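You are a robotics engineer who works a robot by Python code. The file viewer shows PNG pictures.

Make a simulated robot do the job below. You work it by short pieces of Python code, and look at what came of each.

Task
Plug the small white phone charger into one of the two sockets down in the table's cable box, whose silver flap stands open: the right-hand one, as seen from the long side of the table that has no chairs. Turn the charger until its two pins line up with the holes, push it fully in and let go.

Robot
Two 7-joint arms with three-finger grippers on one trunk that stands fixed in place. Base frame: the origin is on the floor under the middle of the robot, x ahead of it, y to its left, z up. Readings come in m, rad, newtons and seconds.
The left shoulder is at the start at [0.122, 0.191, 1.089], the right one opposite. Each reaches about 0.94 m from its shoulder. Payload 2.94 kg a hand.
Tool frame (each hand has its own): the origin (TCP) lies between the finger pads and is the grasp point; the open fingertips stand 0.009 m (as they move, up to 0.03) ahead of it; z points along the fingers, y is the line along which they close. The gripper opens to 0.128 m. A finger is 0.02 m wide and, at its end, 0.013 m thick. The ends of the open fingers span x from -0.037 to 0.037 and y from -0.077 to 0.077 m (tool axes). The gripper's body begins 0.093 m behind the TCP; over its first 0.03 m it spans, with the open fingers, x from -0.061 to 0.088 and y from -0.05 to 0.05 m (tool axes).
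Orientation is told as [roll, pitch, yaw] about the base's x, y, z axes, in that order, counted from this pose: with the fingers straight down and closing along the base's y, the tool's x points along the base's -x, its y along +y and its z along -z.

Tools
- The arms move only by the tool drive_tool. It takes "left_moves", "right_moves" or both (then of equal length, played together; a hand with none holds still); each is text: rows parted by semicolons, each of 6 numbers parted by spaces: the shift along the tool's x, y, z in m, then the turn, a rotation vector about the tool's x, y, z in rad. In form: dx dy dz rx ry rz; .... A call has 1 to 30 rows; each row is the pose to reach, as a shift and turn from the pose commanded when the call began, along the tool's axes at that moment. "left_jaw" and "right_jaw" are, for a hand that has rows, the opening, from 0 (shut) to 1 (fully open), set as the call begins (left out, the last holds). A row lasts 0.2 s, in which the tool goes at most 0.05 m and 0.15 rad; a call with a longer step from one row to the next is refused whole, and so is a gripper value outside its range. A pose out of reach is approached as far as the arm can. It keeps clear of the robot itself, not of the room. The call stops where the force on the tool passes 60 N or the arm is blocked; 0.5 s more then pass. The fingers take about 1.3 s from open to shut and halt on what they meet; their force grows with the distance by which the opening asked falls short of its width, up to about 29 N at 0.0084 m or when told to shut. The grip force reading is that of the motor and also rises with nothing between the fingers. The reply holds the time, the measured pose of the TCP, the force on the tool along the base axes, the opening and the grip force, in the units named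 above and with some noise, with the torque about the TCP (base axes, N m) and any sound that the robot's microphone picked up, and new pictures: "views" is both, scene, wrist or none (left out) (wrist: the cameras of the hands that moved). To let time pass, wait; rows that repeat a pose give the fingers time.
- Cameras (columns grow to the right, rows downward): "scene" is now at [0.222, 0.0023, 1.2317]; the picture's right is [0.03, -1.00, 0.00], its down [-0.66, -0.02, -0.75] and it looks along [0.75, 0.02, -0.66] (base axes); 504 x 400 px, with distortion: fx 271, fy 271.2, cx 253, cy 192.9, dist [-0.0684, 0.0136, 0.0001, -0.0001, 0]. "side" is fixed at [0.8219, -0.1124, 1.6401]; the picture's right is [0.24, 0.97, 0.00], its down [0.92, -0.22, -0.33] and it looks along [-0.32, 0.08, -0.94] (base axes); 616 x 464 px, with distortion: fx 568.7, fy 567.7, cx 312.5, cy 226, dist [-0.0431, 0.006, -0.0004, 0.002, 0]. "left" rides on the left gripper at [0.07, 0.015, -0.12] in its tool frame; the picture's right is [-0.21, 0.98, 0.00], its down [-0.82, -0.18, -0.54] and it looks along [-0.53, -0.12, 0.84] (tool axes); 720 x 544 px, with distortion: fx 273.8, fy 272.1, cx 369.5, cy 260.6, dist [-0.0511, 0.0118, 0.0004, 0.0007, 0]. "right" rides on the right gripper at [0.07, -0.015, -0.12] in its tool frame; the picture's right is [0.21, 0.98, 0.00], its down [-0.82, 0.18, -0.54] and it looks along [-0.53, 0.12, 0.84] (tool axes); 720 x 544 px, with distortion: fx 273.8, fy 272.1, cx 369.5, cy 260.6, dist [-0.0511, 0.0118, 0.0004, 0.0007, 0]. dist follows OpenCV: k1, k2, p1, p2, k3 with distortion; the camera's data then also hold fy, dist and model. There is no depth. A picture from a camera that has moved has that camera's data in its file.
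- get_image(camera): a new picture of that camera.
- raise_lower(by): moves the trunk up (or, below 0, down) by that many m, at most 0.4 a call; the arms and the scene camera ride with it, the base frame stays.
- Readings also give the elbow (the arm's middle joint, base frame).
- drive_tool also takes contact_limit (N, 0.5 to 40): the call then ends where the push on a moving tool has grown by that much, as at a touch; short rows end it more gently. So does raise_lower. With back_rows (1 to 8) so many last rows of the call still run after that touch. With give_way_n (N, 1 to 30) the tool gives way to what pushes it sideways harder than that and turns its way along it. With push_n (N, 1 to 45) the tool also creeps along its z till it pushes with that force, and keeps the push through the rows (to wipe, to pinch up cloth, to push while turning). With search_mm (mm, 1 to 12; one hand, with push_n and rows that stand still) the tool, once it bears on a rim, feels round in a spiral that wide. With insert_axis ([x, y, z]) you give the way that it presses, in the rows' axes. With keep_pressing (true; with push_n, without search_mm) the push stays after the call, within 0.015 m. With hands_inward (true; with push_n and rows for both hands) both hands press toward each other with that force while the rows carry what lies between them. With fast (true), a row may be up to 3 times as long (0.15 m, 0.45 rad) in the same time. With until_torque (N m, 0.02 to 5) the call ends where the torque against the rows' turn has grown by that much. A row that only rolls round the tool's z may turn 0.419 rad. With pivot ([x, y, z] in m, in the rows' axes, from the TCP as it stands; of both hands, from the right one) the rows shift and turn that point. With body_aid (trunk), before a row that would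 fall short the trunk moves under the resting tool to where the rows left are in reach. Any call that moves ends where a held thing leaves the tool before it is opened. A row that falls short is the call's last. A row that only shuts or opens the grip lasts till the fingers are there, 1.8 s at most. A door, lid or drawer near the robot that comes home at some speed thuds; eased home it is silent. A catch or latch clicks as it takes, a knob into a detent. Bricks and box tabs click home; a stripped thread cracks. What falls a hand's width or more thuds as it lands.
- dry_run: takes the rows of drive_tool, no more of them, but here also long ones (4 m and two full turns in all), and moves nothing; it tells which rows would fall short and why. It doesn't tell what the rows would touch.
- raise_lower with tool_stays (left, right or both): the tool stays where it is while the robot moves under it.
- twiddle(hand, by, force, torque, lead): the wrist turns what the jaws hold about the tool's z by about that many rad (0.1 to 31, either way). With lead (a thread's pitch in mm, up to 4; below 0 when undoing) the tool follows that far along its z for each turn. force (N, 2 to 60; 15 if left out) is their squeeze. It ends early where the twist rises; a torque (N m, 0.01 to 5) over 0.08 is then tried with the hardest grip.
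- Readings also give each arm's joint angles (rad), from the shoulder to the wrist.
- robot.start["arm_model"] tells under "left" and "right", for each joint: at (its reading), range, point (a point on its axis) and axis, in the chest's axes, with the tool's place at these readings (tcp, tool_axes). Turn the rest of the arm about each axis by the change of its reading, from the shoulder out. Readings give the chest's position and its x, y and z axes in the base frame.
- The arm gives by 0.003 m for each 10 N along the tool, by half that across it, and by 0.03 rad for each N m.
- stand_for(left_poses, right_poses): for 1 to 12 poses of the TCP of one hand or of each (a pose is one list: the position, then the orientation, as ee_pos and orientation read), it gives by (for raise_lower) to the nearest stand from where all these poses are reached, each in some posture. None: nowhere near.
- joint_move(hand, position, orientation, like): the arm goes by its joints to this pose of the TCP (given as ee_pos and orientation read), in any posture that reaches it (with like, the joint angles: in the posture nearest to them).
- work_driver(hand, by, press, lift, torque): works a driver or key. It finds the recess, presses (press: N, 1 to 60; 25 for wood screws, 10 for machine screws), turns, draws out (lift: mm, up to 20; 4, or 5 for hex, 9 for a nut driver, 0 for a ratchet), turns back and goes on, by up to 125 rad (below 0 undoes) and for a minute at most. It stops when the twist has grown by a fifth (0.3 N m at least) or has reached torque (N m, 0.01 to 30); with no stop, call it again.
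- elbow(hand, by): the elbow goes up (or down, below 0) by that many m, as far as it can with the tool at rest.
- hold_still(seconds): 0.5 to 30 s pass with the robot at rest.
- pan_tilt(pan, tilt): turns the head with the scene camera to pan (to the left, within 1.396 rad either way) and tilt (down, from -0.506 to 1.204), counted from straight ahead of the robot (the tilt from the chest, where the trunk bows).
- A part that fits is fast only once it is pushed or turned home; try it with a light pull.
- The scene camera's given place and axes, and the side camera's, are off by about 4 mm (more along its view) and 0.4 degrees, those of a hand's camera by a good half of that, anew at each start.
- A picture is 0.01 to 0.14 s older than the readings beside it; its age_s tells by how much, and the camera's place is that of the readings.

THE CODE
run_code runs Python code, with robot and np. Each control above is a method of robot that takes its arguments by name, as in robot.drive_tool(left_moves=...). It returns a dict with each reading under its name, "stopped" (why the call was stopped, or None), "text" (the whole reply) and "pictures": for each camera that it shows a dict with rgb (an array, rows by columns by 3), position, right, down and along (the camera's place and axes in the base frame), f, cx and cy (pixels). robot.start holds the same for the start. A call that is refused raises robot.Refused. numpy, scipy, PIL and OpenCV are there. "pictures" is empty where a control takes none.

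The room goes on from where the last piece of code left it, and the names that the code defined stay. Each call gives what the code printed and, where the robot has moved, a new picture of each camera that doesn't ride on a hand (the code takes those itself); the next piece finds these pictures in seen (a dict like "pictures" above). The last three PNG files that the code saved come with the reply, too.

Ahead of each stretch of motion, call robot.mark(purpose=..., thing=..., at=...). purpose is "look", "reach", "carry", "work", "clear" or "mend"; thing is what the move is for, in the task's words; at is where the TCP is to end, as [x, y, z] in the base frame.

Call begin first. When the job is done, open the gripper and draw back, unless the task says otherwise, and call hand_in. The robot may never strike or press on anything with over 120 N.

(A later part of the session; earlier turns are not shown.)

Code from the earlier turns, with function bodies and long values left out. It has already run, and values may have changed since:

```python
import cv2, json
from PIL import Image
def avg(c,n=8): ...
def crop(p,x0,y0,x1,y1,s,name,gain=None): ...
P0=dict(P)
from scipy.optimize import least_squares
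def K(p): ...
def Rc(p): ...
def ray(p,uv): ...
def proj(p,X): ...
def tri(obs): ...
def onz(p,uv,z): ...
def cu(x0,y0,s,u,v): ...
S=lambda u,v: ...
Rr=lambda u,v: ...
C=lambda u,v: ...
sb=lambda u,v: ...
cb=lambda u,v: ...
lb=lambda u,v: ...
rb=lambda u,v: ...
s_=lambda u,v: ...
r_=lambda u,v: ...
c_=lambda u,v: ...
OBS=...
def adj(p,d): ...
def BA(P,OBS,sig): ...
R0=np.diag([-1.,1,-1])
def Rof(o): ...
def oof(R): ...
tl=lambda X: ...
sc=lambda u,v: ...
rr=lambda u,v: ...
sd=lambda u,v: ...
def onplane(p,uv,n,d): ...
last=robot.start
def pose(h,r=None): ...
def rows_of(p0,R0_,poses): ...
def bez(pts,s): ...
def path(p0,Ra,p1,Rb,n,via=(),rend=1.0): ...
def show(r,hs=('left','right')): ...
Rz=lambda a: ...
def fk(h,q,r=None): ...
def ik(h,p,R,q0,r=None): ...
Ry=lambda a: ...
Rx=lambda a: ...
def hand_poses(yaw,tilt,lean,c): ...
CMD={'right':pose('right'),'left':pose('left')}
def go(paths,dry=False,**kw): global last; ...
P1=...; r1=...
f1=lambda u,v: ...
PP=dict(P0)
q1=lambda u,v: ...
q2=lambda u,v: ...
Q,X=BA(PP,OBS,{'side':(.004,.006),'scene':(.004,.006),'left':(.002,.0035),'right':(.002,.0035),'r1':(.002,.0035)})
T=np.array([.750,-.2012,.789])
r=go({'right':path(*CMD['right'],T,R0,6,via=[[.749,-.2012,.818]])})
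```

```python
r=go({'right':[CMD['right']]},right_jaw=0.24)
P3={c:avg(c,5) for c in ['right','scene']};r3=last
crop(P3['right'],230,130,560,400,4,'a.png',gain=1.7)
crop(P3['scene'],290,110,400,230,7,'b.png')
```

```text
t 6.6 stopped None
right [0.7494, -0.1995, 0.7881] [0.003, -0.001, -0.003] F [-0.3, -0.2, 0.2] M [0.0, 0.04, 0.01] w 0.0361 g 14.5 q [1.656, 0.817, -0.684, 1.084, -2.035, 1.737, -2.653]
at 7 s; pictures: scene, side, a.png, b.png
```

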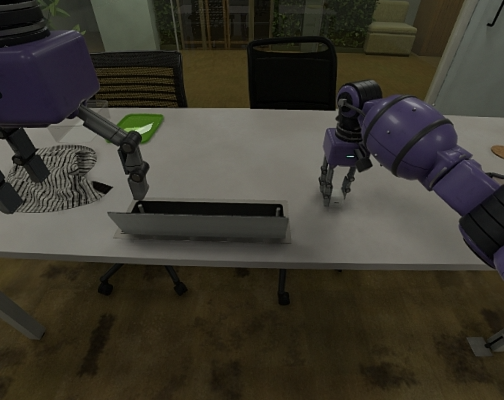

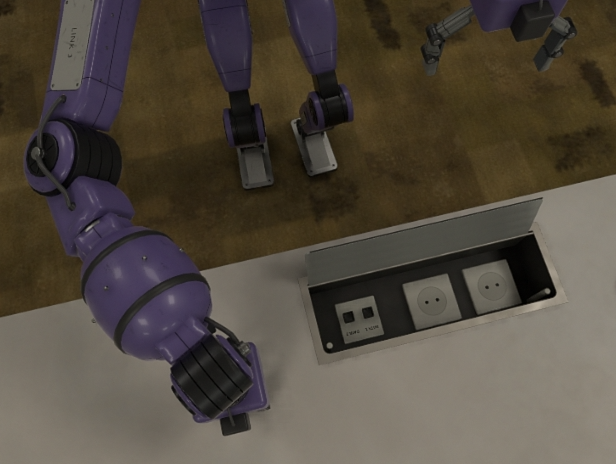

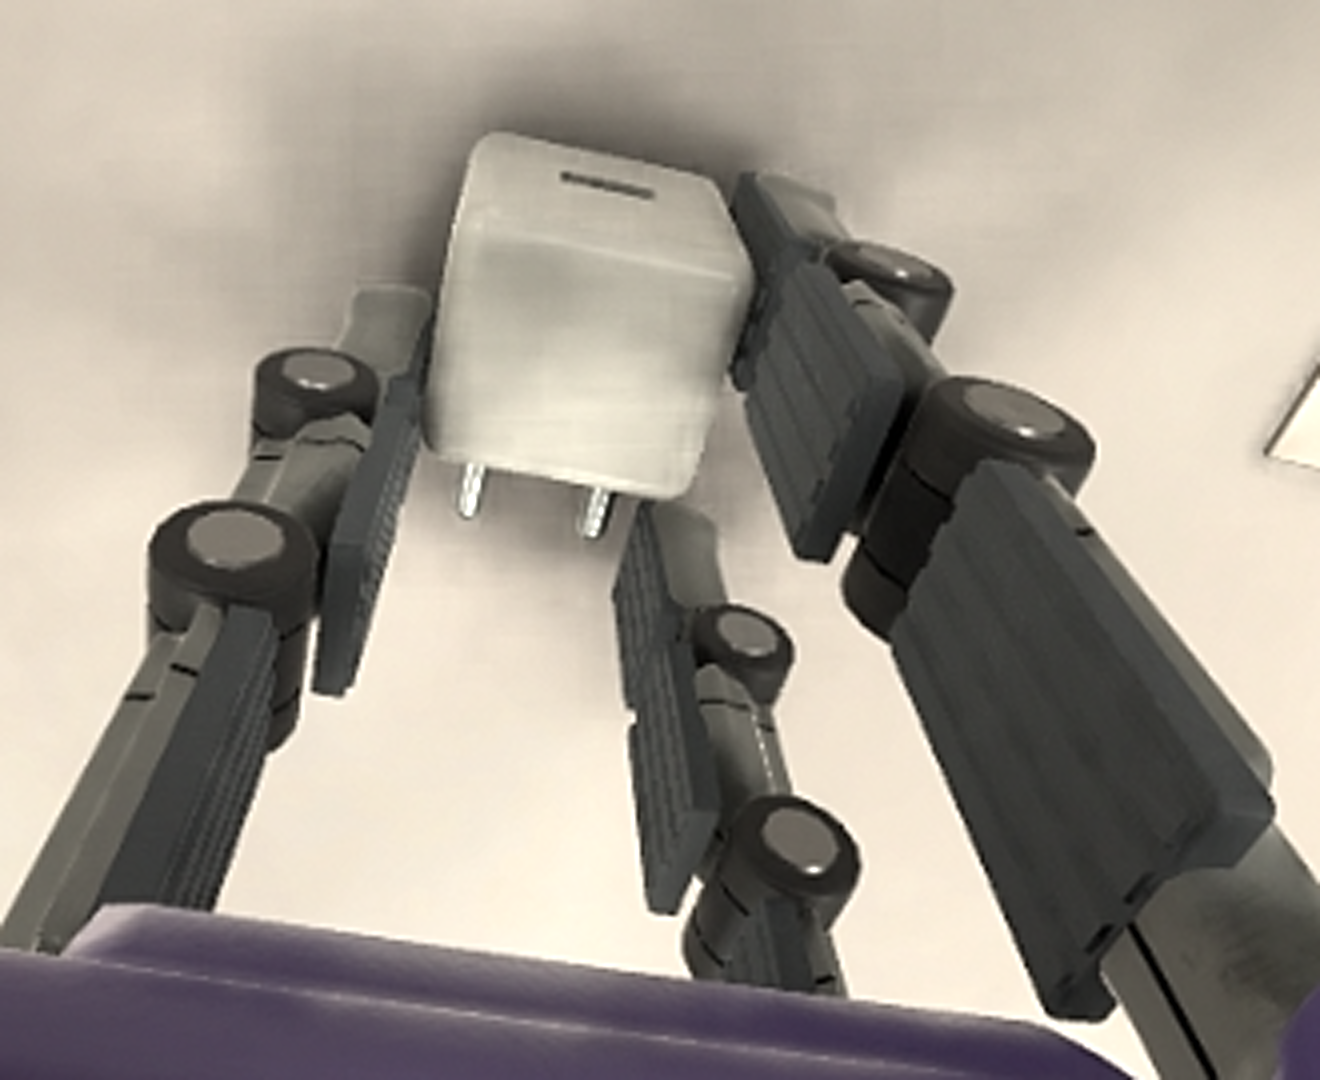

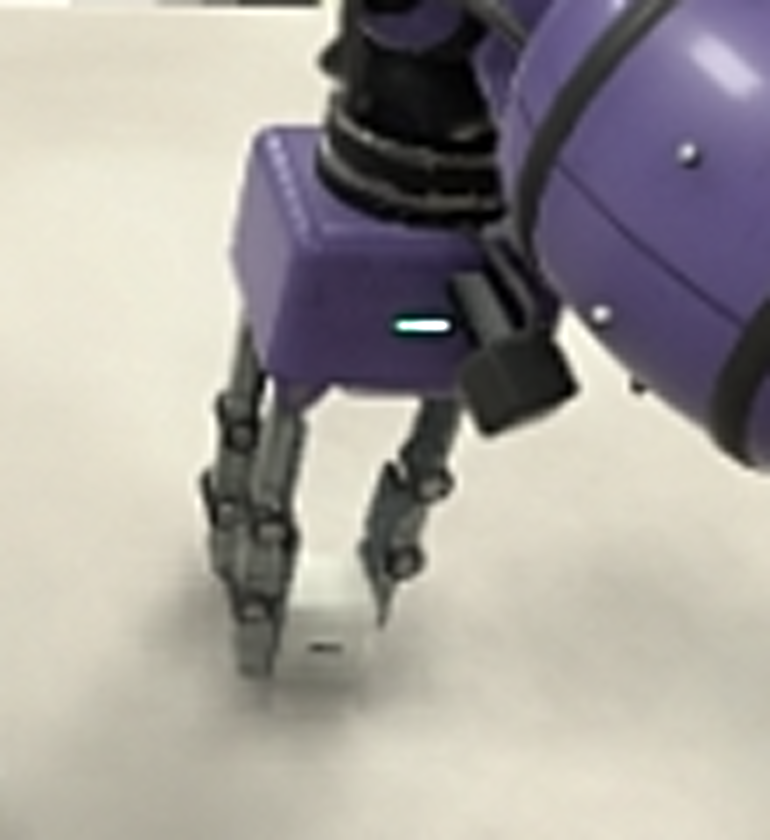

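```python
cR=np.array([0.0156,0,0.0211])
Mh=Ry(-0.45)@Rz(-1.2)@Ry(0.6);ch=np.array([.68,-.03,.93]);a,b,cc=Mh.T
RRh=Mh@R0;pRh=ch-RRh@cR
RLh=np.array([-b,-cc,a]).T;pLh=ch-0.029*a-0.0135*b
pre=pLh-0.05*a
robot.mark(purpose='carry',thing='small white phone charger',at=pRh.tolist())
g=CMD['right'][0]
Rp=path(*CMD['right'],pRh,RRh,18,via=[g+[-.005,.005,.08]])
Rp+= [Rp[-1]]*2
Lp=path(*CMD['left'],pre,RLh,20,via=[pre-0.09*a])
# lowest fingertip corner on the way
print([round(min((p+R@np.array([x,y,.032]))[2] for x in(-.038,.038) for y in(-.03,.03)),3) for p,R in Rp[:7]])
r=go({'right':Rp,'left':Lp},left_jaw=0.45)
if r:
    P4={c:avg(c,5) for c in ['right','left','scene','side']};r4=last
    crop(P4['right'],200,0,560,400,3,'a.png',gain=1.7)
    crop(P4['left'],200,100,560,400,3,'b.png',gain=1.3)
    crop(P4['side'],260,170,460,370,5,'c.png',gain=1.7)
```

```text
[np.float64(0.758), np.float64(0.762), np.float64(0.767), np.float64(0.774), np.float64(0.782), np.float64(0.792), np.float64(0.802)]
t 8.8 stopped stopped in row 10 (right hand): the held thing left the tool; the commanded pose is now the measured one
right [0.7302, -0.1607, 0.8674] [0.273, 0.137, -0.506] F [0.2, -0.2, -0.1] M [0.0, 0.0, 0.0] w 0.0307 g 0.0 q [1.62, 0.871, -0.478, 1.23, -1.824, 1.775, -2.059]
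left [0.5444, 0.1163, 0.9994] [-0.452, -0.235, 0.109] F [-0.4, -0.4, 0.3] M [-0.01, -0.01, 0.0] w 0.0576 g 0.0 q [1.571, 1.417, -0.504, 2.164, -1.438, 1.415, -1.934]
at 9 s; pictures: scene, side, a.png, b.png, c.png
```

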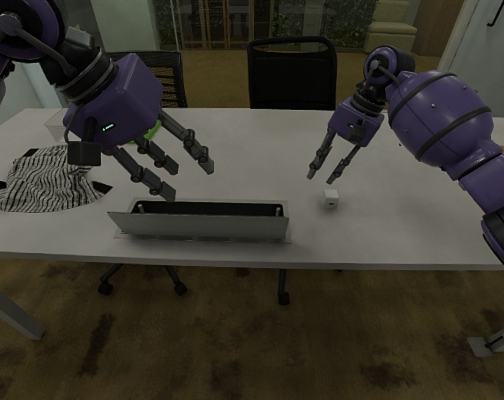

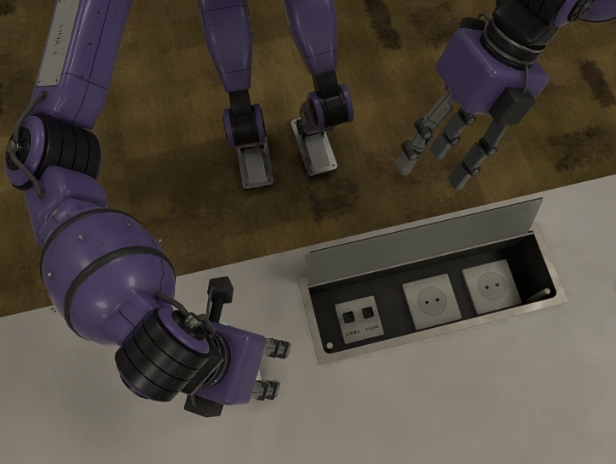

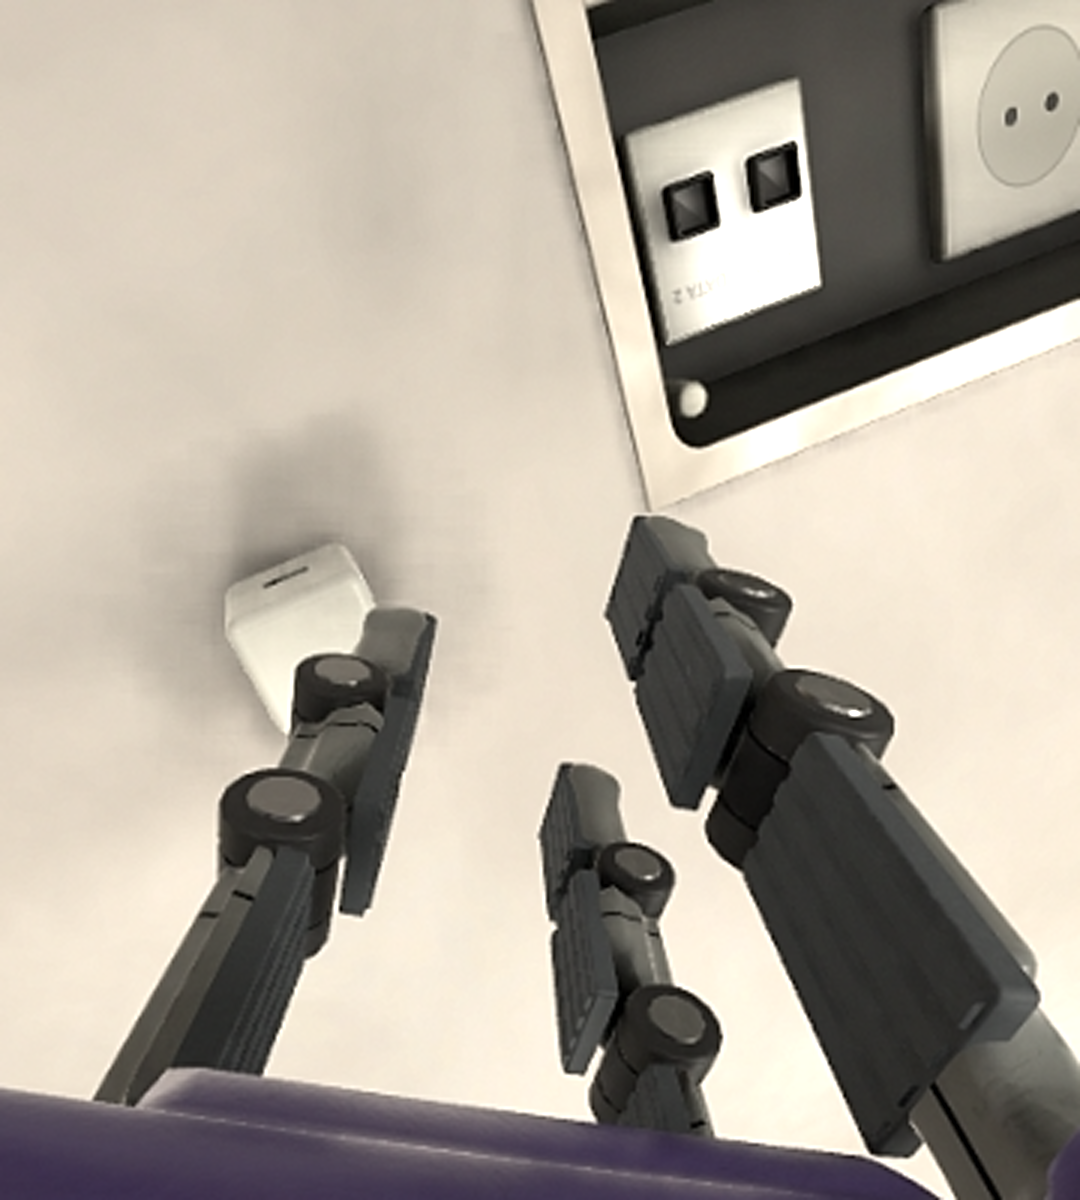

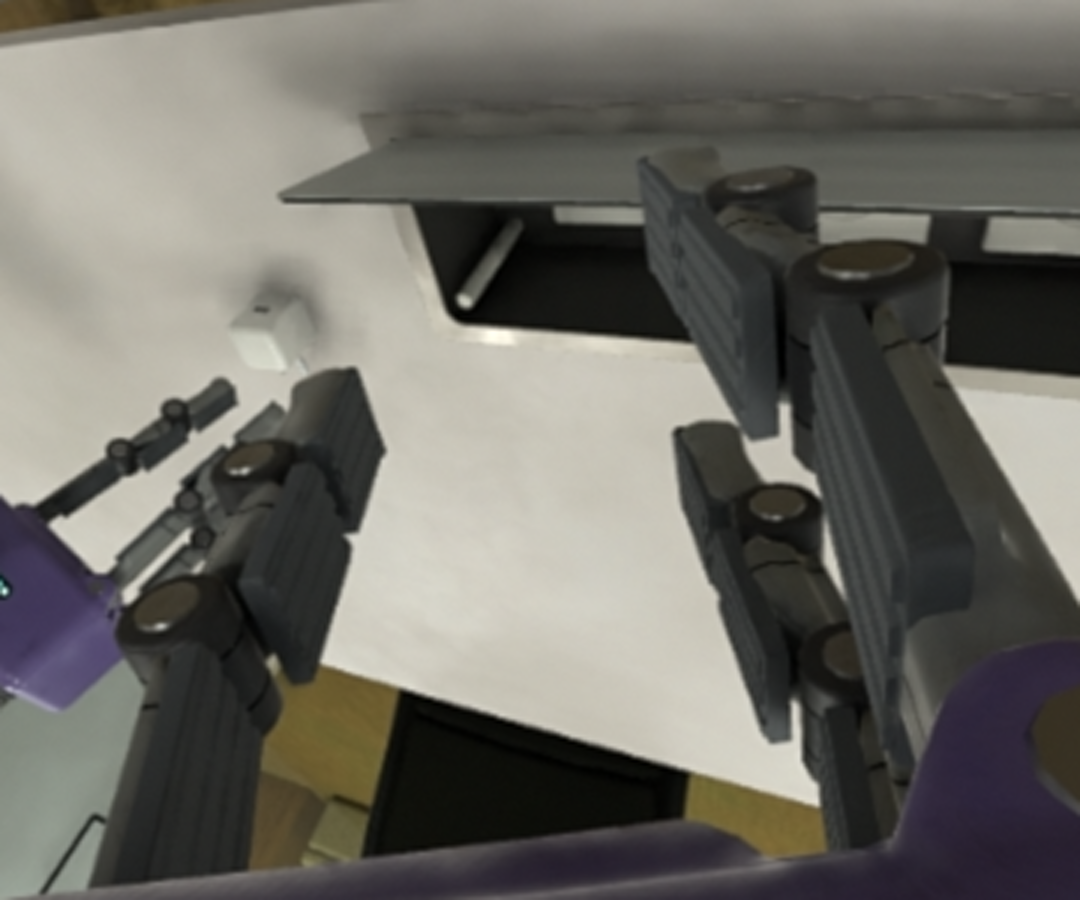

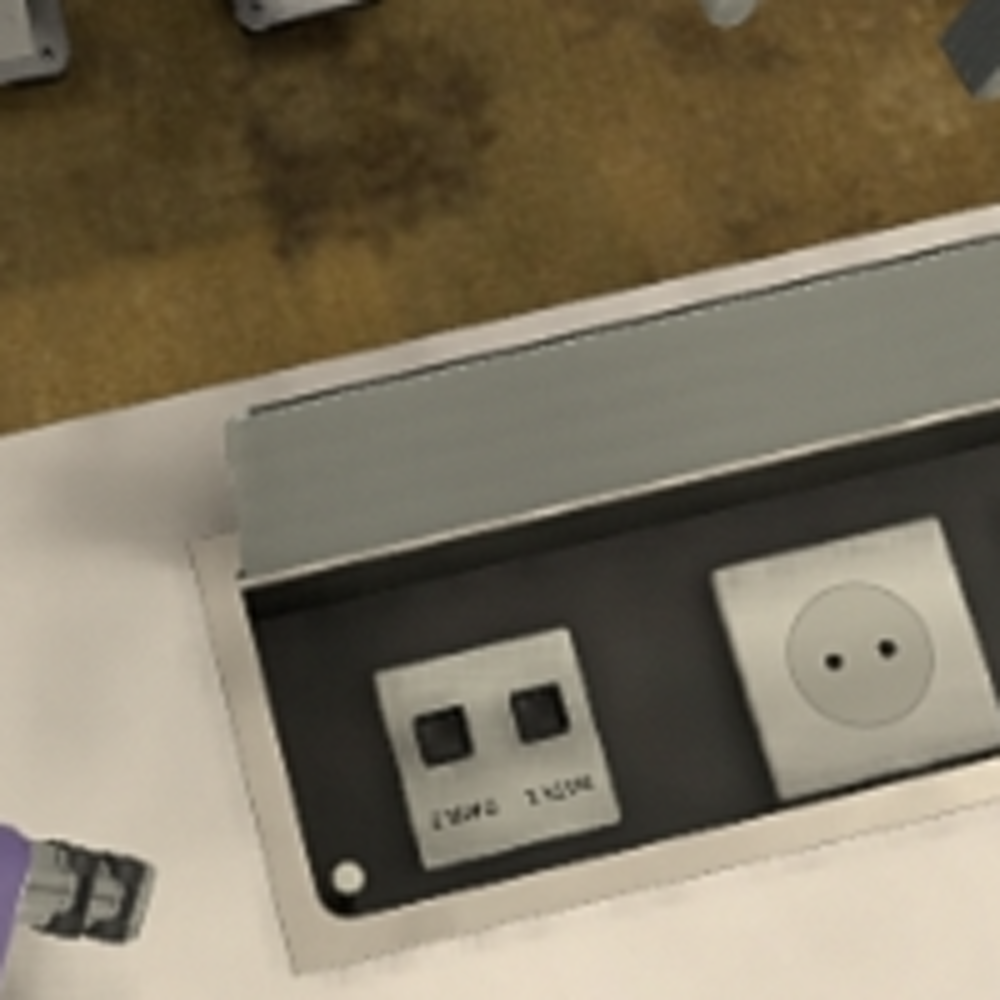

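```python
print(r4['text'])
print(r3['text'])
crop(P4['right'],260,165,350,255,10,'a.png')
A=crop(P4['scene'],311,178,351,218,15,None);B=crop(P4['left'],268,190,308,230,15,None)
Image.fromarray(np.hstack([A,B])).save('b.png')
im=P3['right']['rgb'];crop(255*(im/255)**0.6,300,150,460,280,8,'c.png')
```

```text
t: 8.8
left_ee_pos: [0.5444, 0.1163, 0.9994]
left_orientation: [-0.452, -0.235, 0.109]
left_wrist_force: [-0.4, -0.4, 0.3]
left_moment: [-0.01, -0.01, 0.0]
left_gripper_width: 0.0576
left_grasp_force: 0.0
left_joint angles: [1.571, 1.417, -0.504, 2.164, -1.438, 1.415, -1.934]
left_elbow: [0.3293, 0.4915, 1.0878]
right_ee_pos: [0.7302, -0.1607, 0.8674]
right_orientation: [0.273, 0.137, -0.506]
right_wrist_force: [0.2, -0.2, -0.1]
right_moment: [0.0, 0.0, 0.0]
right_gripper_width: 0.0307
right_grasp_force: 0.0
right_joint angles: [1.62, 0.871, -0.478, 1.23, -1.824, 1.775, -2.059]
right_elbow: [0.4305, -0.3561, 0.9864]
left joints allow a turn about the tool's z of: [1.047, -2.269]
right joints allow a turn about the tool's z of: [5.061, -0.873]
trunk travel left (down, up): [-0.295, 0.252]
chest position: [0.0748, -0.0011, 1.0939]
chest axes: [[0.8215, -0.0001, -0.5702], [0.0, 1.0, -0.0001], [0.5702, 0.0001, 0.8215]]
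head pan, tilt: [0.026, 0.724]
stopped in row 10 (right hand): the held thing left the tool; the commanded pose is now the measured one
t: 6.6
left_ee_pos: [0.4426, 0.2059, 1.0397]
left_orientation: [0.0, -0.001, 0.0]
left_wrist_force: [-0.1, 0.1, 0.3]
left_mean force: [0.1, 0.03, -0.09]
left_moment: [-0.04, 0.01, -0.01]
left_gripper_width: 0.1278
left_grasp_force: 0.0
left_joint angles: [1.74, 1.442, -0.464, 2.206, -1.155, 2.009, -1.841]
left_elbow: [0.3388, 0.4828, 1.1246]
right_ee_pos: [0.7494, -0.1995, 0.7881]
right_orientation: [0.003, -0.001, -0.003]
right_wrist_force: [-0.3, -0.2, 0.2]
right_mean force: [-0.02, -0.14, 0.34]
right_moment: [0.0, 0.04, 0.01]
right_gripper_width: 0.0361
right_grasp_force: 14.5
right_joint angles: [1.656, 0.817, -0.684, 1.084, -2.035, 1.737, -2.653]
right_elbow: [0.4421, -0.334, 0.9868]
right joints allow a turn about the tool's z of: [5.934, -0.349]
trunk travel left (down, up): [-0.295, 0.252]
chest position: [0.0748, -0.0012, 1.0943]
chest axes: [[0.8216, 0.0, -0.57], [0.0, 1.0, 0.0], [0.57, 0.0, 0.8216]]
head pan, tilt: [0.026, 0.724]
at 9 s; pictures: a.png, b.png, c.png
```

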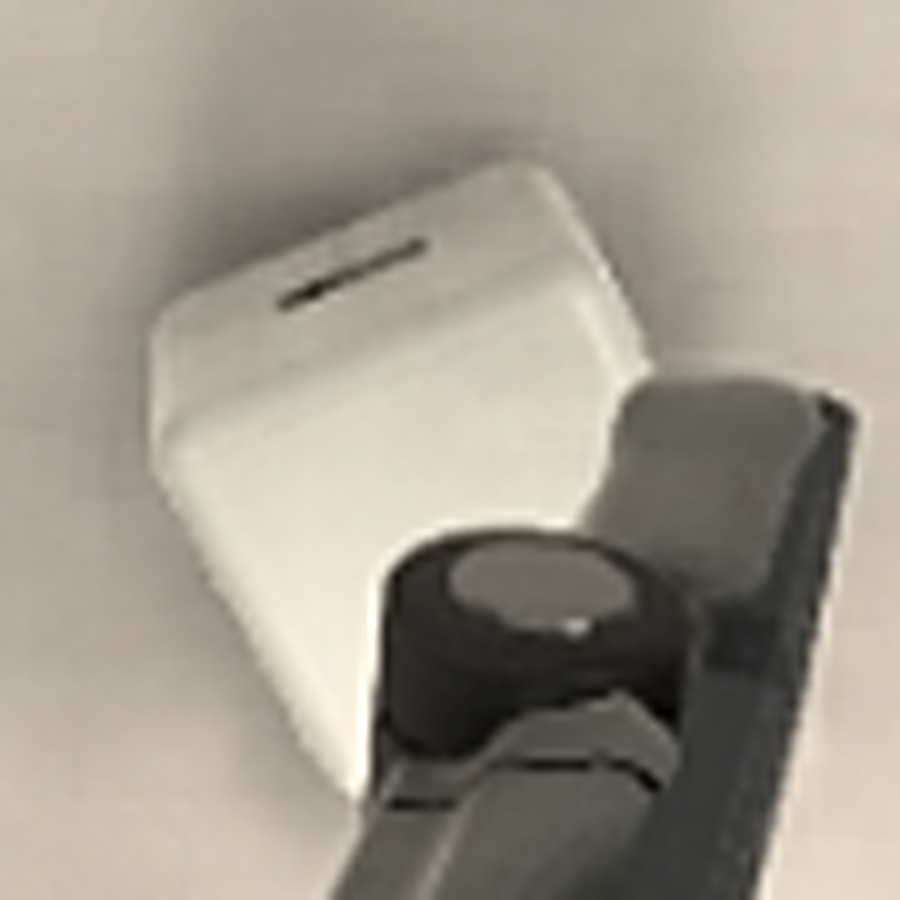

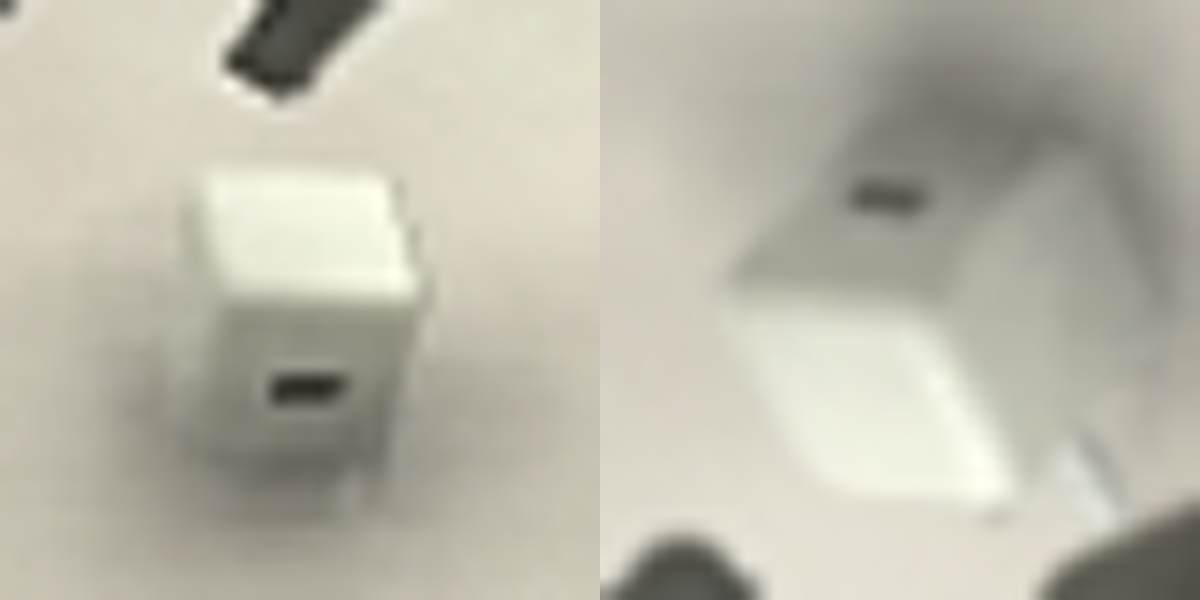

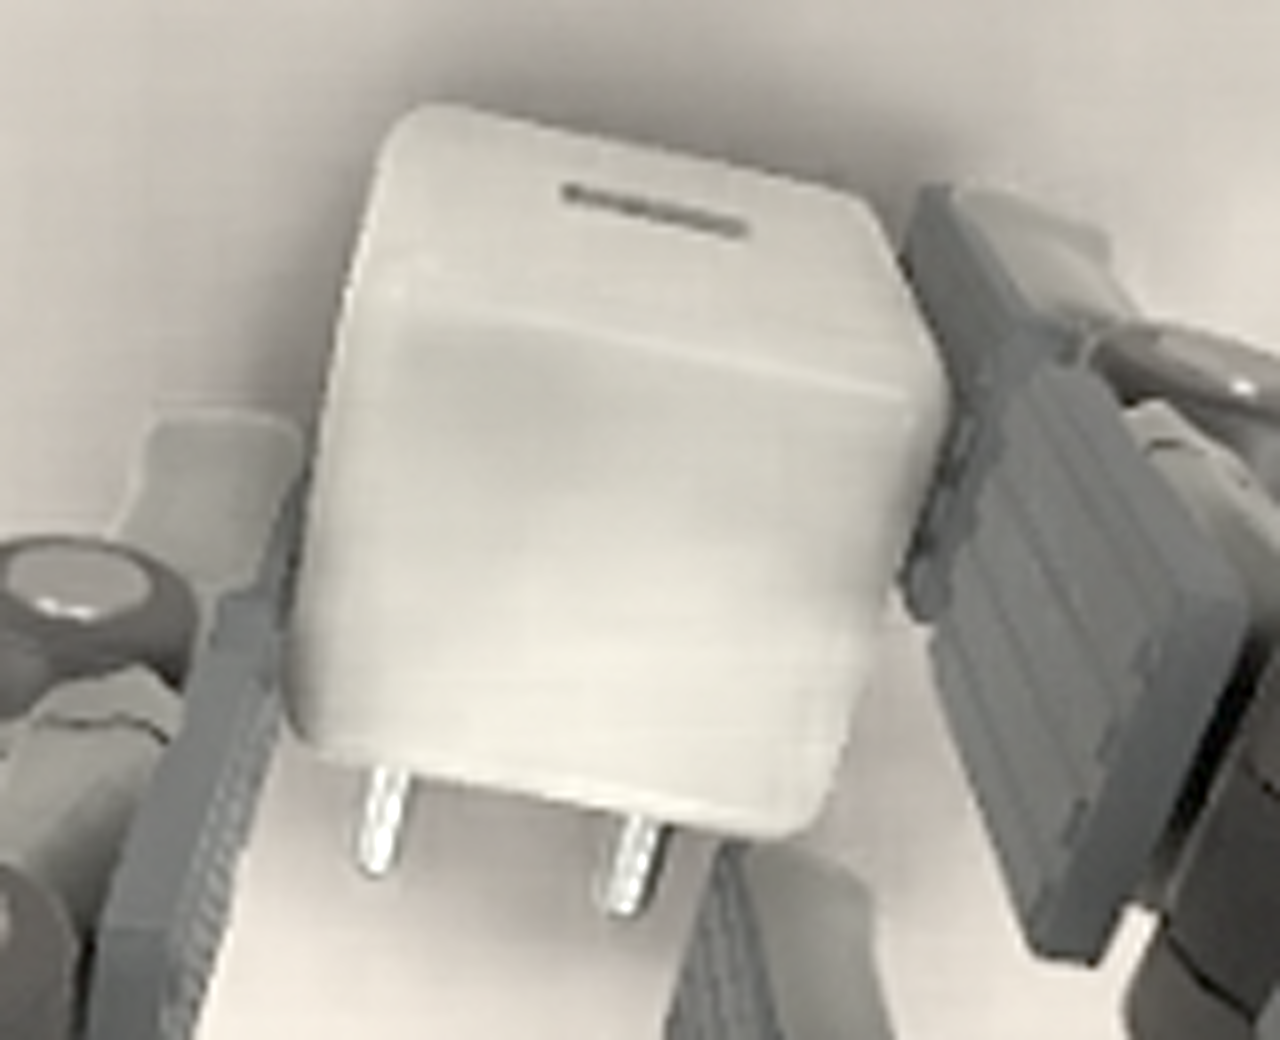

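```python
from scipy.ndimage import map_coordinates, gaussian_filter
from scipy.spatial import ConvexHull
def body_pts(L,W,H,r=0.004,e=0.001):
    out=[]
    for sa in(-1,1):
        for da,dr in((0,e),(0.3*e,0.3*e),(e,0)):
            for k,(sb_,sc_) in enumerate([(1,1),(-1,1),(-1,-1),(1,-1)]):
                for t in np.linspace(0,np.pi/2,5)+k*np.pi/2:
                    out.append([sa*(L/2-da),sb_*(W/2-r)+(r-dr)*np.cos(t),sc_*(H/2-r)+(r-dr)*np.sin(t)])
    return np.array(out)
def sil(p,c,M,dims):
    uv=proj(p,c+body_pts(*dims)@M.T);h=ConvexHull(uv);return uv[h.vertices],h.equations
def sil_res(p,c,M,dims,pts):
    _,eq=sil(p,c,M,dims);return (np.array(pts)@eq[:,:2].T+eq[:,2]).max(1)
def overlay(p,c,M,dims,box,s,name,gamma=0.7,extra=()):
    im=crop(255*(p['rgb']/255.)**gamma,*box,s,None).copy()
    t=lambda uv:np.round((np.array(uv)-box[:2]+.5)*s-.5).astype(np.int32)
    cv2.polylines(im,[t(sil(p,c,M,dims)[0])],True,(255,0,0),1)
    L=dims[0]
    for sg in [[[L/2,.0095,0],[L/2+.019,.0095,0]],[[L/2,-.0095,0],[L/2+.019,-.0095,0]],[[-L/2,-.006,0],[-L/2,.006,0]]]:
        cv2.polylines(im,[t(proj(p,c+np.array(sg)@M.T))],False,(0,160,255),1)
    for e in extra: cv2.polylines(im,[t(proj(p,np.array(e)))],False,(0,255,0),1)
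    if name: Image.fromarray(im).save(name)
    return im
s1=[cu(325,160,10,*u) for u in [(300,110),(450,137),(640,177),(715,270),(742,360),(715,540),(670,680),(590,798),(400,762),(180,722),(135,620),(170,390),(205,220)]]
s3=[cu(300,150,8,*u) for u in [(480,112),(650,150),(820,188),(900,258),(940,350),(925,500),(835,770),(750,833),(540,790),(340,757),(285,650),(310,480),(345,280),(375,165),(400,117),(858,200),(945,400),(810,825),(293,732)]]
s4=[cu(260,165,10,*u) for u in [(220,280),(350,222),(480,166),(580,225),(630,325),(152,380),(205,565),(290,715)]]
def f(x):
    dims=x[:4];zt=x[4];c0=np.array([x[5],x[6],zt+dims[2]/2]);M0=Rz(x[7]);c4=np.array([x[8],x[9],c0[2]]);M4=Rz(x[10]);L=dims[0]
    r=[sil_res(P1['right'],c0,M0,dims,s1),sil_res(P3['right'],c0+[0,.0003,0],M0,dims,s3),sil_res(P4['right'],c4,M4,dims,s4)]
    u=np.array([-L/2,0,0])
    r+=[proj(P1['right'],c0+M0@u)[0]-cu(325,160,10,477,208),proj(P3['right'],c0+[0,.0003,0]+M0@u)[0]-cu(300,150,8,654,210),proj(P4['right'],c4+M4@u)[0]-cu(260,165,10,353,274)]
    r+=[[(zt-.749)/.001]]
    return np.concatenate(r)
s=least_squares(f,[.033,.036,.036,.004,.749,.734,-.2,0,.734,-.187,0],x_scale=.001)
print(s.x,np.abs(s.fun).max());x=s.x;DIM=x[:4].copy()
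c4=np.array([x[8],x[9],x[4]+x[2]/2]);M4=Rz(x[10])
overlay(P4['right'],c4,M4,DIM,(260,165,350,255),8,'a.png')
overlay(P3['right'],np.array([x[5],x[6]+.0003,c4[2]]),Rz(x[7]),DIM,(300,150,460,280),6,'b.png');
```

```text
[ 0.0313  0.0349  0.0411  0.001   0.7492  0.732  -0.2014 -0.0018  0.7275 -0.1864  0.0048] 1.7043931928886593
at 9 s; pictures: a.png, b.png
```

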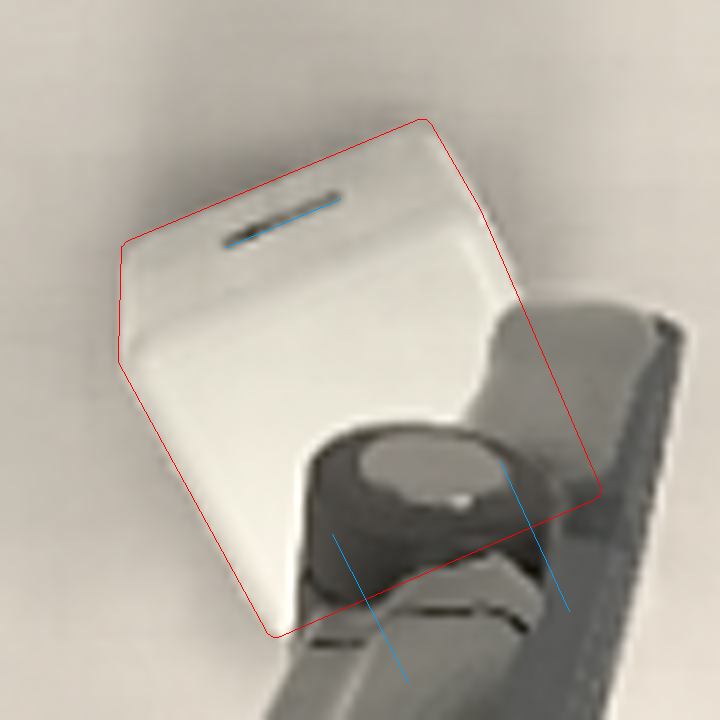

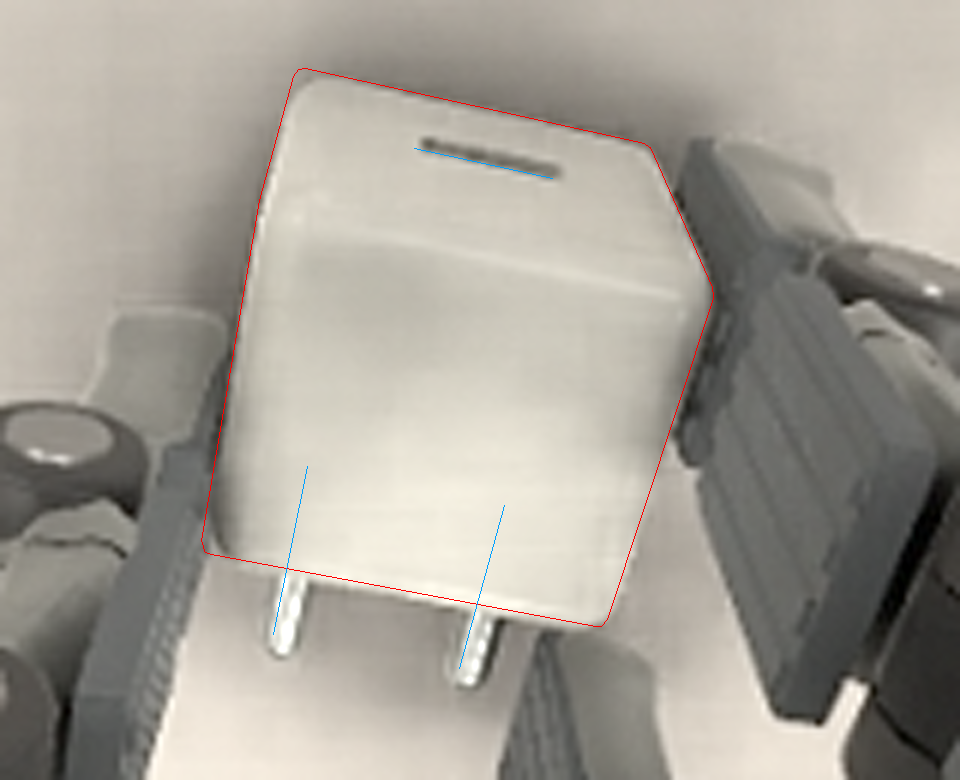

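```python
def mount(p,r,h,d):
    t,R=pose(h,r);return adj(p,np.r_[R@d[:3],R@d[3:]])
V={'right':(P0['right'],robot.start,'right'),'r1':(P1['right'],r1,'right'),'r3':(P3['right'],r3,'right'),'r4':(P4['right'],r4,'right'),'left':(P0['left'],robot.start,'left'),'l4':(P4['left'],r4,'left')}
q4=lambda u,v:('r4',cu(200,0,3,u,v));l4=lambda u,v:('l4',cu(200,100,3,u,v))
O2={k:list(v) for k,v in OBS.items() if k not in('usb','pin_r','pin_l')}
for k,o in [('h_r',q4(1010.5,117)),('h_l',q4(1051,102)),('post_r',q4(692,399)),('fr_fr',q4(651,511)),('data_fl',q4(822,287)),('s1_fr',q4(945,260)),('post_r',l4(464,301)),('flap_r',l4(279,198)),('fr_nr',l4(360,114))]: O2[k].append(o)
KN=[('right','A',1,rb(1048,420)[1]),('right','A',2,rb(660,143)[1]),('right','B',2,rb(345,592)[1]),('right','T',2,cu(60,180,5,616,214)),('right','T',1,cu(60,180,5,242,482))]
KN+=[('r1',f_,k,cu(230,160,4,*uv)) for f_,k,uv in [('A',2,(975,163)),('A',1,(1122,315)),('B',2,(815,528)),('B',1,(883,736)),('T',2,(235,236)),('T',1,(123,402))]]
KN+=[('r4',f_,k,cu(200,0,3,*uv)) for f_,k,uv in [('A',2,(746,586)),('A',1,(832,697)),('B',2,(638,864)),('B',1,(676,1016)),('T',2,(342,670)),('T',1,(283,798))]]
KN+=[('l4',f_,k,cu(200,100,3,*uv)) for f_,k,uv in [('A',2,(759,179)),('A',1,(866,260)),('B',2,(776,503)),('T',2,(250,459)),('T',1,(166,605))]]
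KN+=[('left',f_,k,cu(480,120,4,*uv)) for f_,k,uv in [('A',2,(382,129)),('A',1,(815,258)),('B',2,(290,637))]]
names=list(O2);X0=np.array([X[n] for n in names])
def knpos(g,w,f_,k):
    xf,sp,t,yb,zb,l1,l2=g;y=w/2+t;z=zb+np.sqrt(l1**2-(y-yb)**2)+(l2 if k==2 else 0)
    return np.array([xf+{'A':sp,'B':-sp,'T':0}[f_],-y if f_=='T' else y,z])
g0=np.array([.0105,.027,.014,.032,-.094,.057,.037]);gs=np.array([.0005,.0003,.001,.004,.002,.004,.002])
def cams(x):
    C_={'side':adj(P0['side'],x[12:18]),'scene':adj(P0['scene'],x[18:24])}
    for k,(p,r,h) in V.items(): C_[k]=mount(p,r,h,x[:6] if h=='right' else x[6:12])
    return C_
def f(x):
    C_=cams(x);g=x[24:31];y=x[31:43];XX=x[43:].reshape(-1,3);R_=[]
    for n,Xi in zip(names,XX):
        for c,uv in O2[n]: R_.append((proj(C_[c],Xi)[0]-uv)/.4)
    for c,f_,k,uv in KN:
        p,r,h=V[c];t,R=pose(h,r);R_.append((proj(C_[c],t+R@knpos(g,r[h+'_gripper_width'],f_,k))[0]-uv)/.5)
    dims=y[:4];zt=y[4];c0=np.array([y[5],y[6],zt+dims[2]/2]);M0=Rz(y[7]);c4=np.array([y[8],y[9],c0[2]]);M4=Rz(y[10]);L=dims[0];c3=c0+[0,y[11],0];u=np.array([-L/2,0,0])
    R_+=[v/.3 for v in [sil_res(C_['r1'],c0,M0,dims,s1),sil_res(C_['r3'],c3,M0,dims,s3),sil_res(C_['r4'],c4,M4,dims,s4),proj(C_['r1'],c0+M0@u)[0]-cu(325,160,10,477,208),proj(C_['r3'],c3+M0@u)[0]-cu(300,150,8,654,210),proj(C_['r4'],c4+M4@u)[0]-cu(260,165,10,353,274),proj(C_['right'],c0+M0@u)[0]-r_(450,360)[1],proj(C_['scene'],c0+M0@u)[0]-c_(425,490)[1],proj(C_['scene'],c4+M4@u)[0]-cu(311,178,15,307,388),proj(C_['l4'],c4+M4@u)[0]-cu(268,190,15,287,197)]]
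    R_+=[[(zt+.001-XX[names.index('fr_fr')][2])/.0007,(y[11]-.0003)/.0002,(y[3]-.004)/.001],(g-g0)/gs,x[:24]/np.repeat([.0015,.003,.0015,.003,.004,.006,.004,.006],3)]
    return np.concatenate(R_)
s=least_squares(f,np.r_[np.zeros(24),g0,[.033,.036,.036,.004,.749,.734,-.2,0,.73,-.186,0,.0003],X0.ravel()],x_scale=.001,loss='soft_l1',max_nfev=25)
x=s.x;MO={'right':x[:6].copy(),'left':x[6:12].copy()};GK=x[24:31].copy();CC=cams(x);xcal=x.copy()
print(MO,GK,x[31:43],np.sqrt(np.mean(s.fun**2)));X2=dict(zip(names,x[43:].reshape(-1,3)))
for n in ['h_r','h_l','s1_fr','s1_fl','fr_fr','fr_nr','fr_fl','flap_r']: print(n,X2[n])
y=x[31:43];DIM=y[:4].copy();c4=np.array([y[8],y[9],y[4]+y[2]/2]);M4=Rz(y[10]);c3=np.array([y[5],y[6]+y[11],c4[2]])
t,R=pose('right',r3);print('charger in tool at first grip',R.T@(c3-t))
pR,RR=t,R
for f_,k,uv in [('A',2,(890,260)),('A',1,(1014,408)),('B',2,(744,632)),('B',1,(799,839)),('T',2,(319,369)),('T',1,(235,538))]:
    m=knpos(GK,.0361,f_,k);print(f_,k,m,onplane(CC['r3'],cu(230,130,4,*uv),[0,0,1],m[2])-m)
overlay(CC['r3'],c3,Rz(y[7]),DIM,(300,150,460,280),6,'b.png');
```

```text
{'right': array([-0.0007,  0.0002, -0.0013,  0.0003, -0.0054, -0.0012]), 'left': array([-0.0012, -0.0014,  0.0004,  0.0002,  0.0024, -0.0018])} [ 0.0086  0.0276  0.014   0.0349 -0.0926  0.0535  0.0374] [ 0.0322  0.0356  0.0391  0.001   0.7504  0.7344 -0.2015  0.0007  0.7298 -0.1877  0.0015  0.0011] 1.8211668854570573
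h_r [0.6759 0.1306 0.6727]
h_l [0.676  0.1494 0.6734]
s1_fr [0.717  0.0989 0.6728]
s1_fl [0.7171 0.1806 0.672 ]
fr_fr [ 0.7418 -0.0791  0.7516]
fr_nr [ 0.6015 -0.0795  0.7496]
fr_fl [0.7408 0.3309 0.7518]
flap_r [ 0.5915 -0.0631  0.8435]
charger in tool at first grip [ 0.015  -0.001   0.0181]
A 2 [ 0.0362  0.032  -0.0018] [-0.0003 -0.0014 -0.    ]
A 1 [ 0.0362  0.032  -0.0392] [-0.     -0.0002  0.    ]
B 2 [-0.019   0.032  -0.0018] [-0.0008 -0.0011 -0.    ]
B 1 [-0.019   0.032  -0.0392] [-0.0006 -0.0001  0.    ]
T 2 [ 0.0086 -0.032  -0.0018] [-0.0007  0.0005 -0.    ]
T 1 [ 0.0086 -0.032  -0.0392] [-0.0005 -0.0003  0.    ]
at 9 s; pictures: b.png
```

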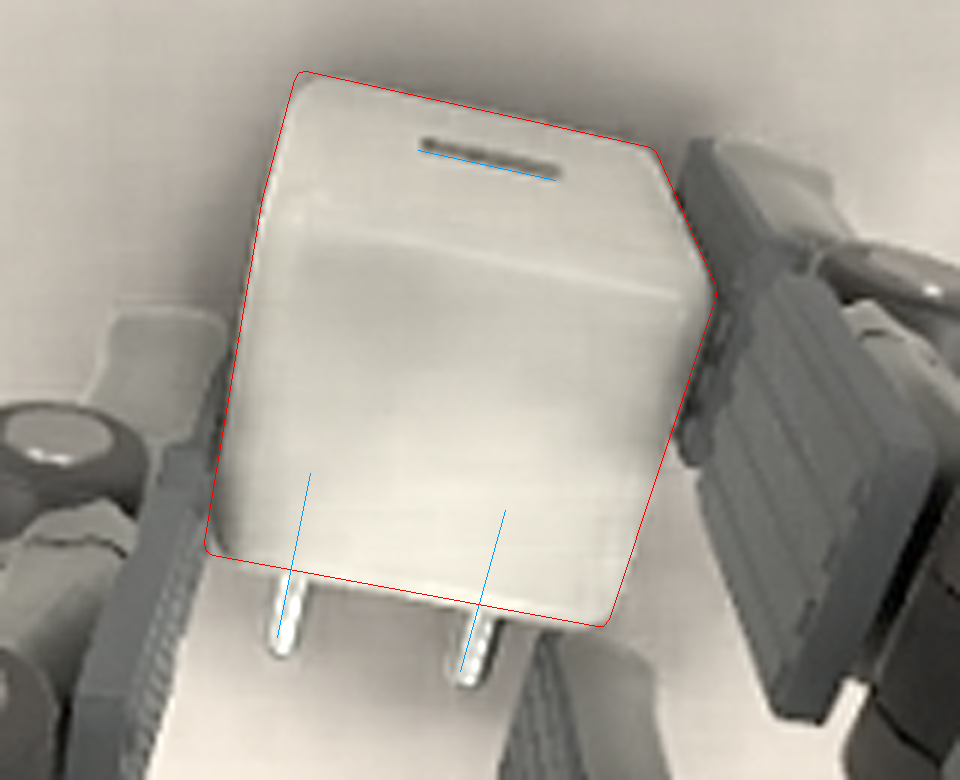

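```python
_u=np.array([[np.cos(p_)*np.cos(t_),np.cos(p_)*np.sin(t_),np.sin(p_)] for p_ in np.linspace(0,np.pi/2,5)[:-1] for t_ in np.linspace(0,np.pi/2,5)]+[[0,0,1]])
_sg=np.array([[i,j,k] for i in(-1,1) for j in(-1,1) for k in(-1,1)])
def body_pts(L,W,H,r):
    return ((np.array([L,W,H])/2-r+r*_u)[None]*_sg[:,None]).reshape(-1,3)
x0=xcal.copy();x0[31:35]=[.034,.036,.038,.003]
s=least_squares(f,x0,x_scale=.001,loss='soft_l1',max_nfev=30)
x=s.x;MO={'right':x[:6].copy(),'left':x[6:12].copy()};GK=x[24:31].copy();CC=cams(x);xcal=x.copy()
print(MO,GK,x[31:43],np.sqrt(np.mean(s.fun**2)));X2=dict(zip(names,x[43:].reshape(-1,3)))
for n in names: print(n,X2[n],[(c,np.round(proj(CC[c],X2[n])[0]-uv,1).tolist()) for c,uv in O2[n]])
y=x[31:43];DIM=y[:4].copy();c4=np.array([y[8],y[9],y[4]+y[2]/2]);M4=Rz(y[10]);c3=np.array([y[5],y[6]+y[11],c4[2]])
t,R=pose('right',r3);print('charger in tool at first grip',R.T@(c3-t))
for c,f_,k,uv in KN+[('r3',f_,k,cu(230,130,4,*uv)) for f_,k,uv in [('A',2,(890,260)),('A',1,(1014,408)),('B',2,(744,632)),('B',1,(799,839)),('T',2,(319,369)),('T',1,(235,538))]]:
    p,r,h=V[c];pR,RR=pose(h,r)
    m=knpos(GK,r[h+'_gripper_width'],f_,k);print(c,f_,k,m,onplane(CC[c],uv,[0,0,1],m[2])-m)
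overlay(CC['r3'],c3,Rz(y[7]),DIM,(300,150,460,280),6,'b.png');
```

```text
{'right': array([-0.0001,  0.0003, -0.002 ,  0.0005, -0.0071, -0.0009]), 'left': array([-0.0007, -0.001 , -0.0001,  0.0027,  0.001 , -0.0003])} [ 0.009   0.0276  0.014   0.0361 -0.0909  0.0512  0.0372] [ 0.0335  0.0361  0.0396  0.0039  0.7525  0.7337 -0.2014  0.0092  0.7295 -0.1878  0.0119  0.0011] 1.7254986629462594
fr_nr [ 0.6013 -0.0798  0.7506] [('side', [-0.5, -0.2]), ('scene', [-0.3, 0.1]), ('right', [-0.4, -1.6]), ('r1', [0.2, 0.4]), ('l4', [-0.2, -0.0])]
fr_fr [ 0.7411 -0.0798  0.7537] [('side', [-0.1, -0.5]), ('scene', [-0.8, 0.0]), ('right', [0.1, -0.5]), ('r4', [0.0, 0.7])]
fr_fl [0.7408 0.3296 0.7527] [('side', [0.1, -0.0]), ('left', [-0.1, -0.0])]
fr_nl [0.6005 0.33   0.7527] [('side', [0.7, -0.7]), ('scene', [-0.0, -0.2]), ('left', [-0.2, 0.3]), ('right', [-0.2, -0.7])]
post_r [ 0.7164 -0.0564  0.7463] [('side', [-0.2, 0.1]), ('scene', [0.1, 0.3]), ('left', [1.2, 0.1]), ('r1', [0.7, -0.2]), ('r4', [-0.1, 1.4]), ('l4', [-0.1, -0.1])]
post_l [0.7153 0.306  0.7472] [('side', [-0.1, -0.0]), ('scene', [0.1, 0.0]), ('left', [0.1, 0.0])]
flap_r [ 0.5911 -0.0631  0.8444] [('side', [0.9, 0.5]), ('scene', [-0.1, 0.2]), ('l4', [-1.2, -0.1])]
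flap_l [0.5904 0.3054 0.848 ] [('side', [-0.1, 0.0]), ('scene', [-0.1, 0.2]), ('left', [0.1, 0.2])]
in_nl [0.6154 0.3185 0.7513] [('side', [-0.3, 0.0]), ('scene', [0.1, -0.1]), ('left', [0.4, -0.0])]
jack1 [ 0.6691 -0.0084  0.6772] [('side', [-0.2, 0.2]), ('right', [0.3, -0.1])]
data_fl [0.7104 0.0433 0.6713] [('side', [0.1, -0.0]), ('right', [-0.5, -0.8]), ('r1', [0.7, -0.0]), ('r4', [-0.1, 0.5])]
s1_fr [0.7168 0.0978 0.6744] [('side', [-0.3, -0.3]), ('right', [-0.3, -0.9]), ('left', [0.4, -0.1]), ('r1', [0.9, 0.3]), ('r4', [-0.2, 0.7])]
s1_fl [0.717  0.1794 0.6736] [('side', [0.0, 0.5]), ('left', [-0.0, 0.0]), ('r1', [0.1, -0.2])]
c_nr [ 0.7192 -0.2174  0.7902] [('side', [0.1, 0.0]), ('right', [0.1, -0.1]), ('scene', [0.2, -0.1])]
c_nl [ 0.7187 -0.1838  0.7905] [('side', [0.1, 0.1]), ('right', [0.1, -0.2]), ('scene', [0.2, -0.2])]
c_fl [ 0.7505 -0.1841  0.7914] [('side', [-0.1, -0.0]), ('right', [-0.0, -0.0]), ('scene', [-0.2, -0.0])]
c_fr [ 0.7507 -0.2174  0.7901] [('side', [0.2, -0.1]), ('right', [-0.3, 0.1]), ('scene', [-0.1, 0.0])]
h_r [0.6758 0.1296 0.6742] [('side', [0.2, 0.0]), ('r1', [0.6, -0.1]), ('r4', [-0.4, 0.6])]
h_l [0.6759 0.1484 0.6747] [('side', [0.1, 0.2]), ('r1', [0.5, -0.4]), ('r4', [-0.2, 0.8])]
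s1_nr [0.6345 0.0994 0.6708] [('side', [0.0, 0.1]), ('r1', [0.0, -0.0])]
charger in tool at first grip [ 0.0157 -0.0008  0.0157]
right A 1 [ 0.0366  0.078  -0.0616] [0.0002 0.0007 0.    ]
right A 2 [ 0.0366  0.078  -0.0244] [-0.0011  0.0009  0.    ]
right B 2 [-0.0186  0.078  -0.0244] [-0.0001  0.0008  0.    ]
right T 2 [ 0.009  -0.078  -0.0244] [-0.0006  0.0013  0.    ]
right T 1 [ 0.009  -0.078  -0.0616] [0.0001 0.001  0.    ]
r1 A 2 [ 0.0366  0.0413 -0.0028] [-0.0001 -0.0015  0.    ]
r1 A 1 [ 0.0366  0.0413 -0.04  ] [ 0.0003 -0.0008  0.    ]
r1 B 2 [-0.0186  0.0413 -0.0028] [-0.     -0.0012  0.    ]
r1 B 1 [-0.0186  0.0413 -0.04  ] [ 0.0004 -0.0009  0.    ]
r1 T 2 [ 0.009  -0.0413 -0.0028] [ 0.     -0.0007  0.    ]
r1 T 1 [ 0.009  -0.0413 -0.04  ] [ 0.0003 -0.0015  0.    ]
r4 A 2 [ 0.0366  0.0293 -0.003 ] [-0.0004  0.0001  0.    ]
r4 A 1 [ 0.0366  0.0293 -0.0402] [-0.0001  0.0009 -0.    ]
r4 B 2 [-0.0186  0.0293 -0.003 ] [-0.0004  0.0001  0.    ]
r4 B 1 [-0.0186  0.0293 -0.0402] [0.0006 0.0008 0.    ]
r4 T 2 [ 0.009  -0.0293 -0.003 ] [-0.0001  0.0006  0.    ]
r4 T 1 [ 0.009  -0.0293 -0.0402] [-0.     -0.0001  0.    ]
l4 A 2 [ 0.0366  0.0428 -0.003 ] [-0.0004  0.      0.    ]
l4 A 1 [ 0.0366  0.0428 -0.0402] [-0.0003  0.0011 -0.    ]
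l4 B 2 [-0.0186  0.0428 -0.003 ] [-0.0003 -0.0002  0.    ]
l4 T 2 [ 0.009  -0.0428 -0.003 ] [-0.0005  0.0003  0.    ]
l4 T 1 [ 0.009  -0.0428 -0.0402] [ 0.0001 -0.0003  0.    ]
left A 2 [ 0.0366  0.0779 -0.0242] [ 0.0002 -0.001   0.    ]
left A 1 [ 0.0366  0.0779 -0.0614] [ 0.0003 -0.0001  0.    ]
left B 2 [-0.0186  0.0779 -0.0242] [ 0.0004 -0.0016 -0.    ]
r3 A 2 [ 0.0366  0.032  -0.0027] [-0.0003 -0.0014  0.    ]
r3 A 1 [ 0.0366  0.032  -0.0399] [ 0.     -0.0002  0.    ]
r3 B 2 [-0.0186  0.032  -0.0027] [-0.0008 -0.0011  0.    ]
r3 B 1 [-0.0186  0.032  -0.0399] [-0.0006  0.      0.    ]
r3 T 2 [ 0.009  -0.032  -0.0027] [-0.0006  0.0005  0.    ]
r3 T 1 [ 0.009  -0.032  -0.0399] [-0.0005 -0.0003  0.    ]
at 9 s; pictures: b.png
```

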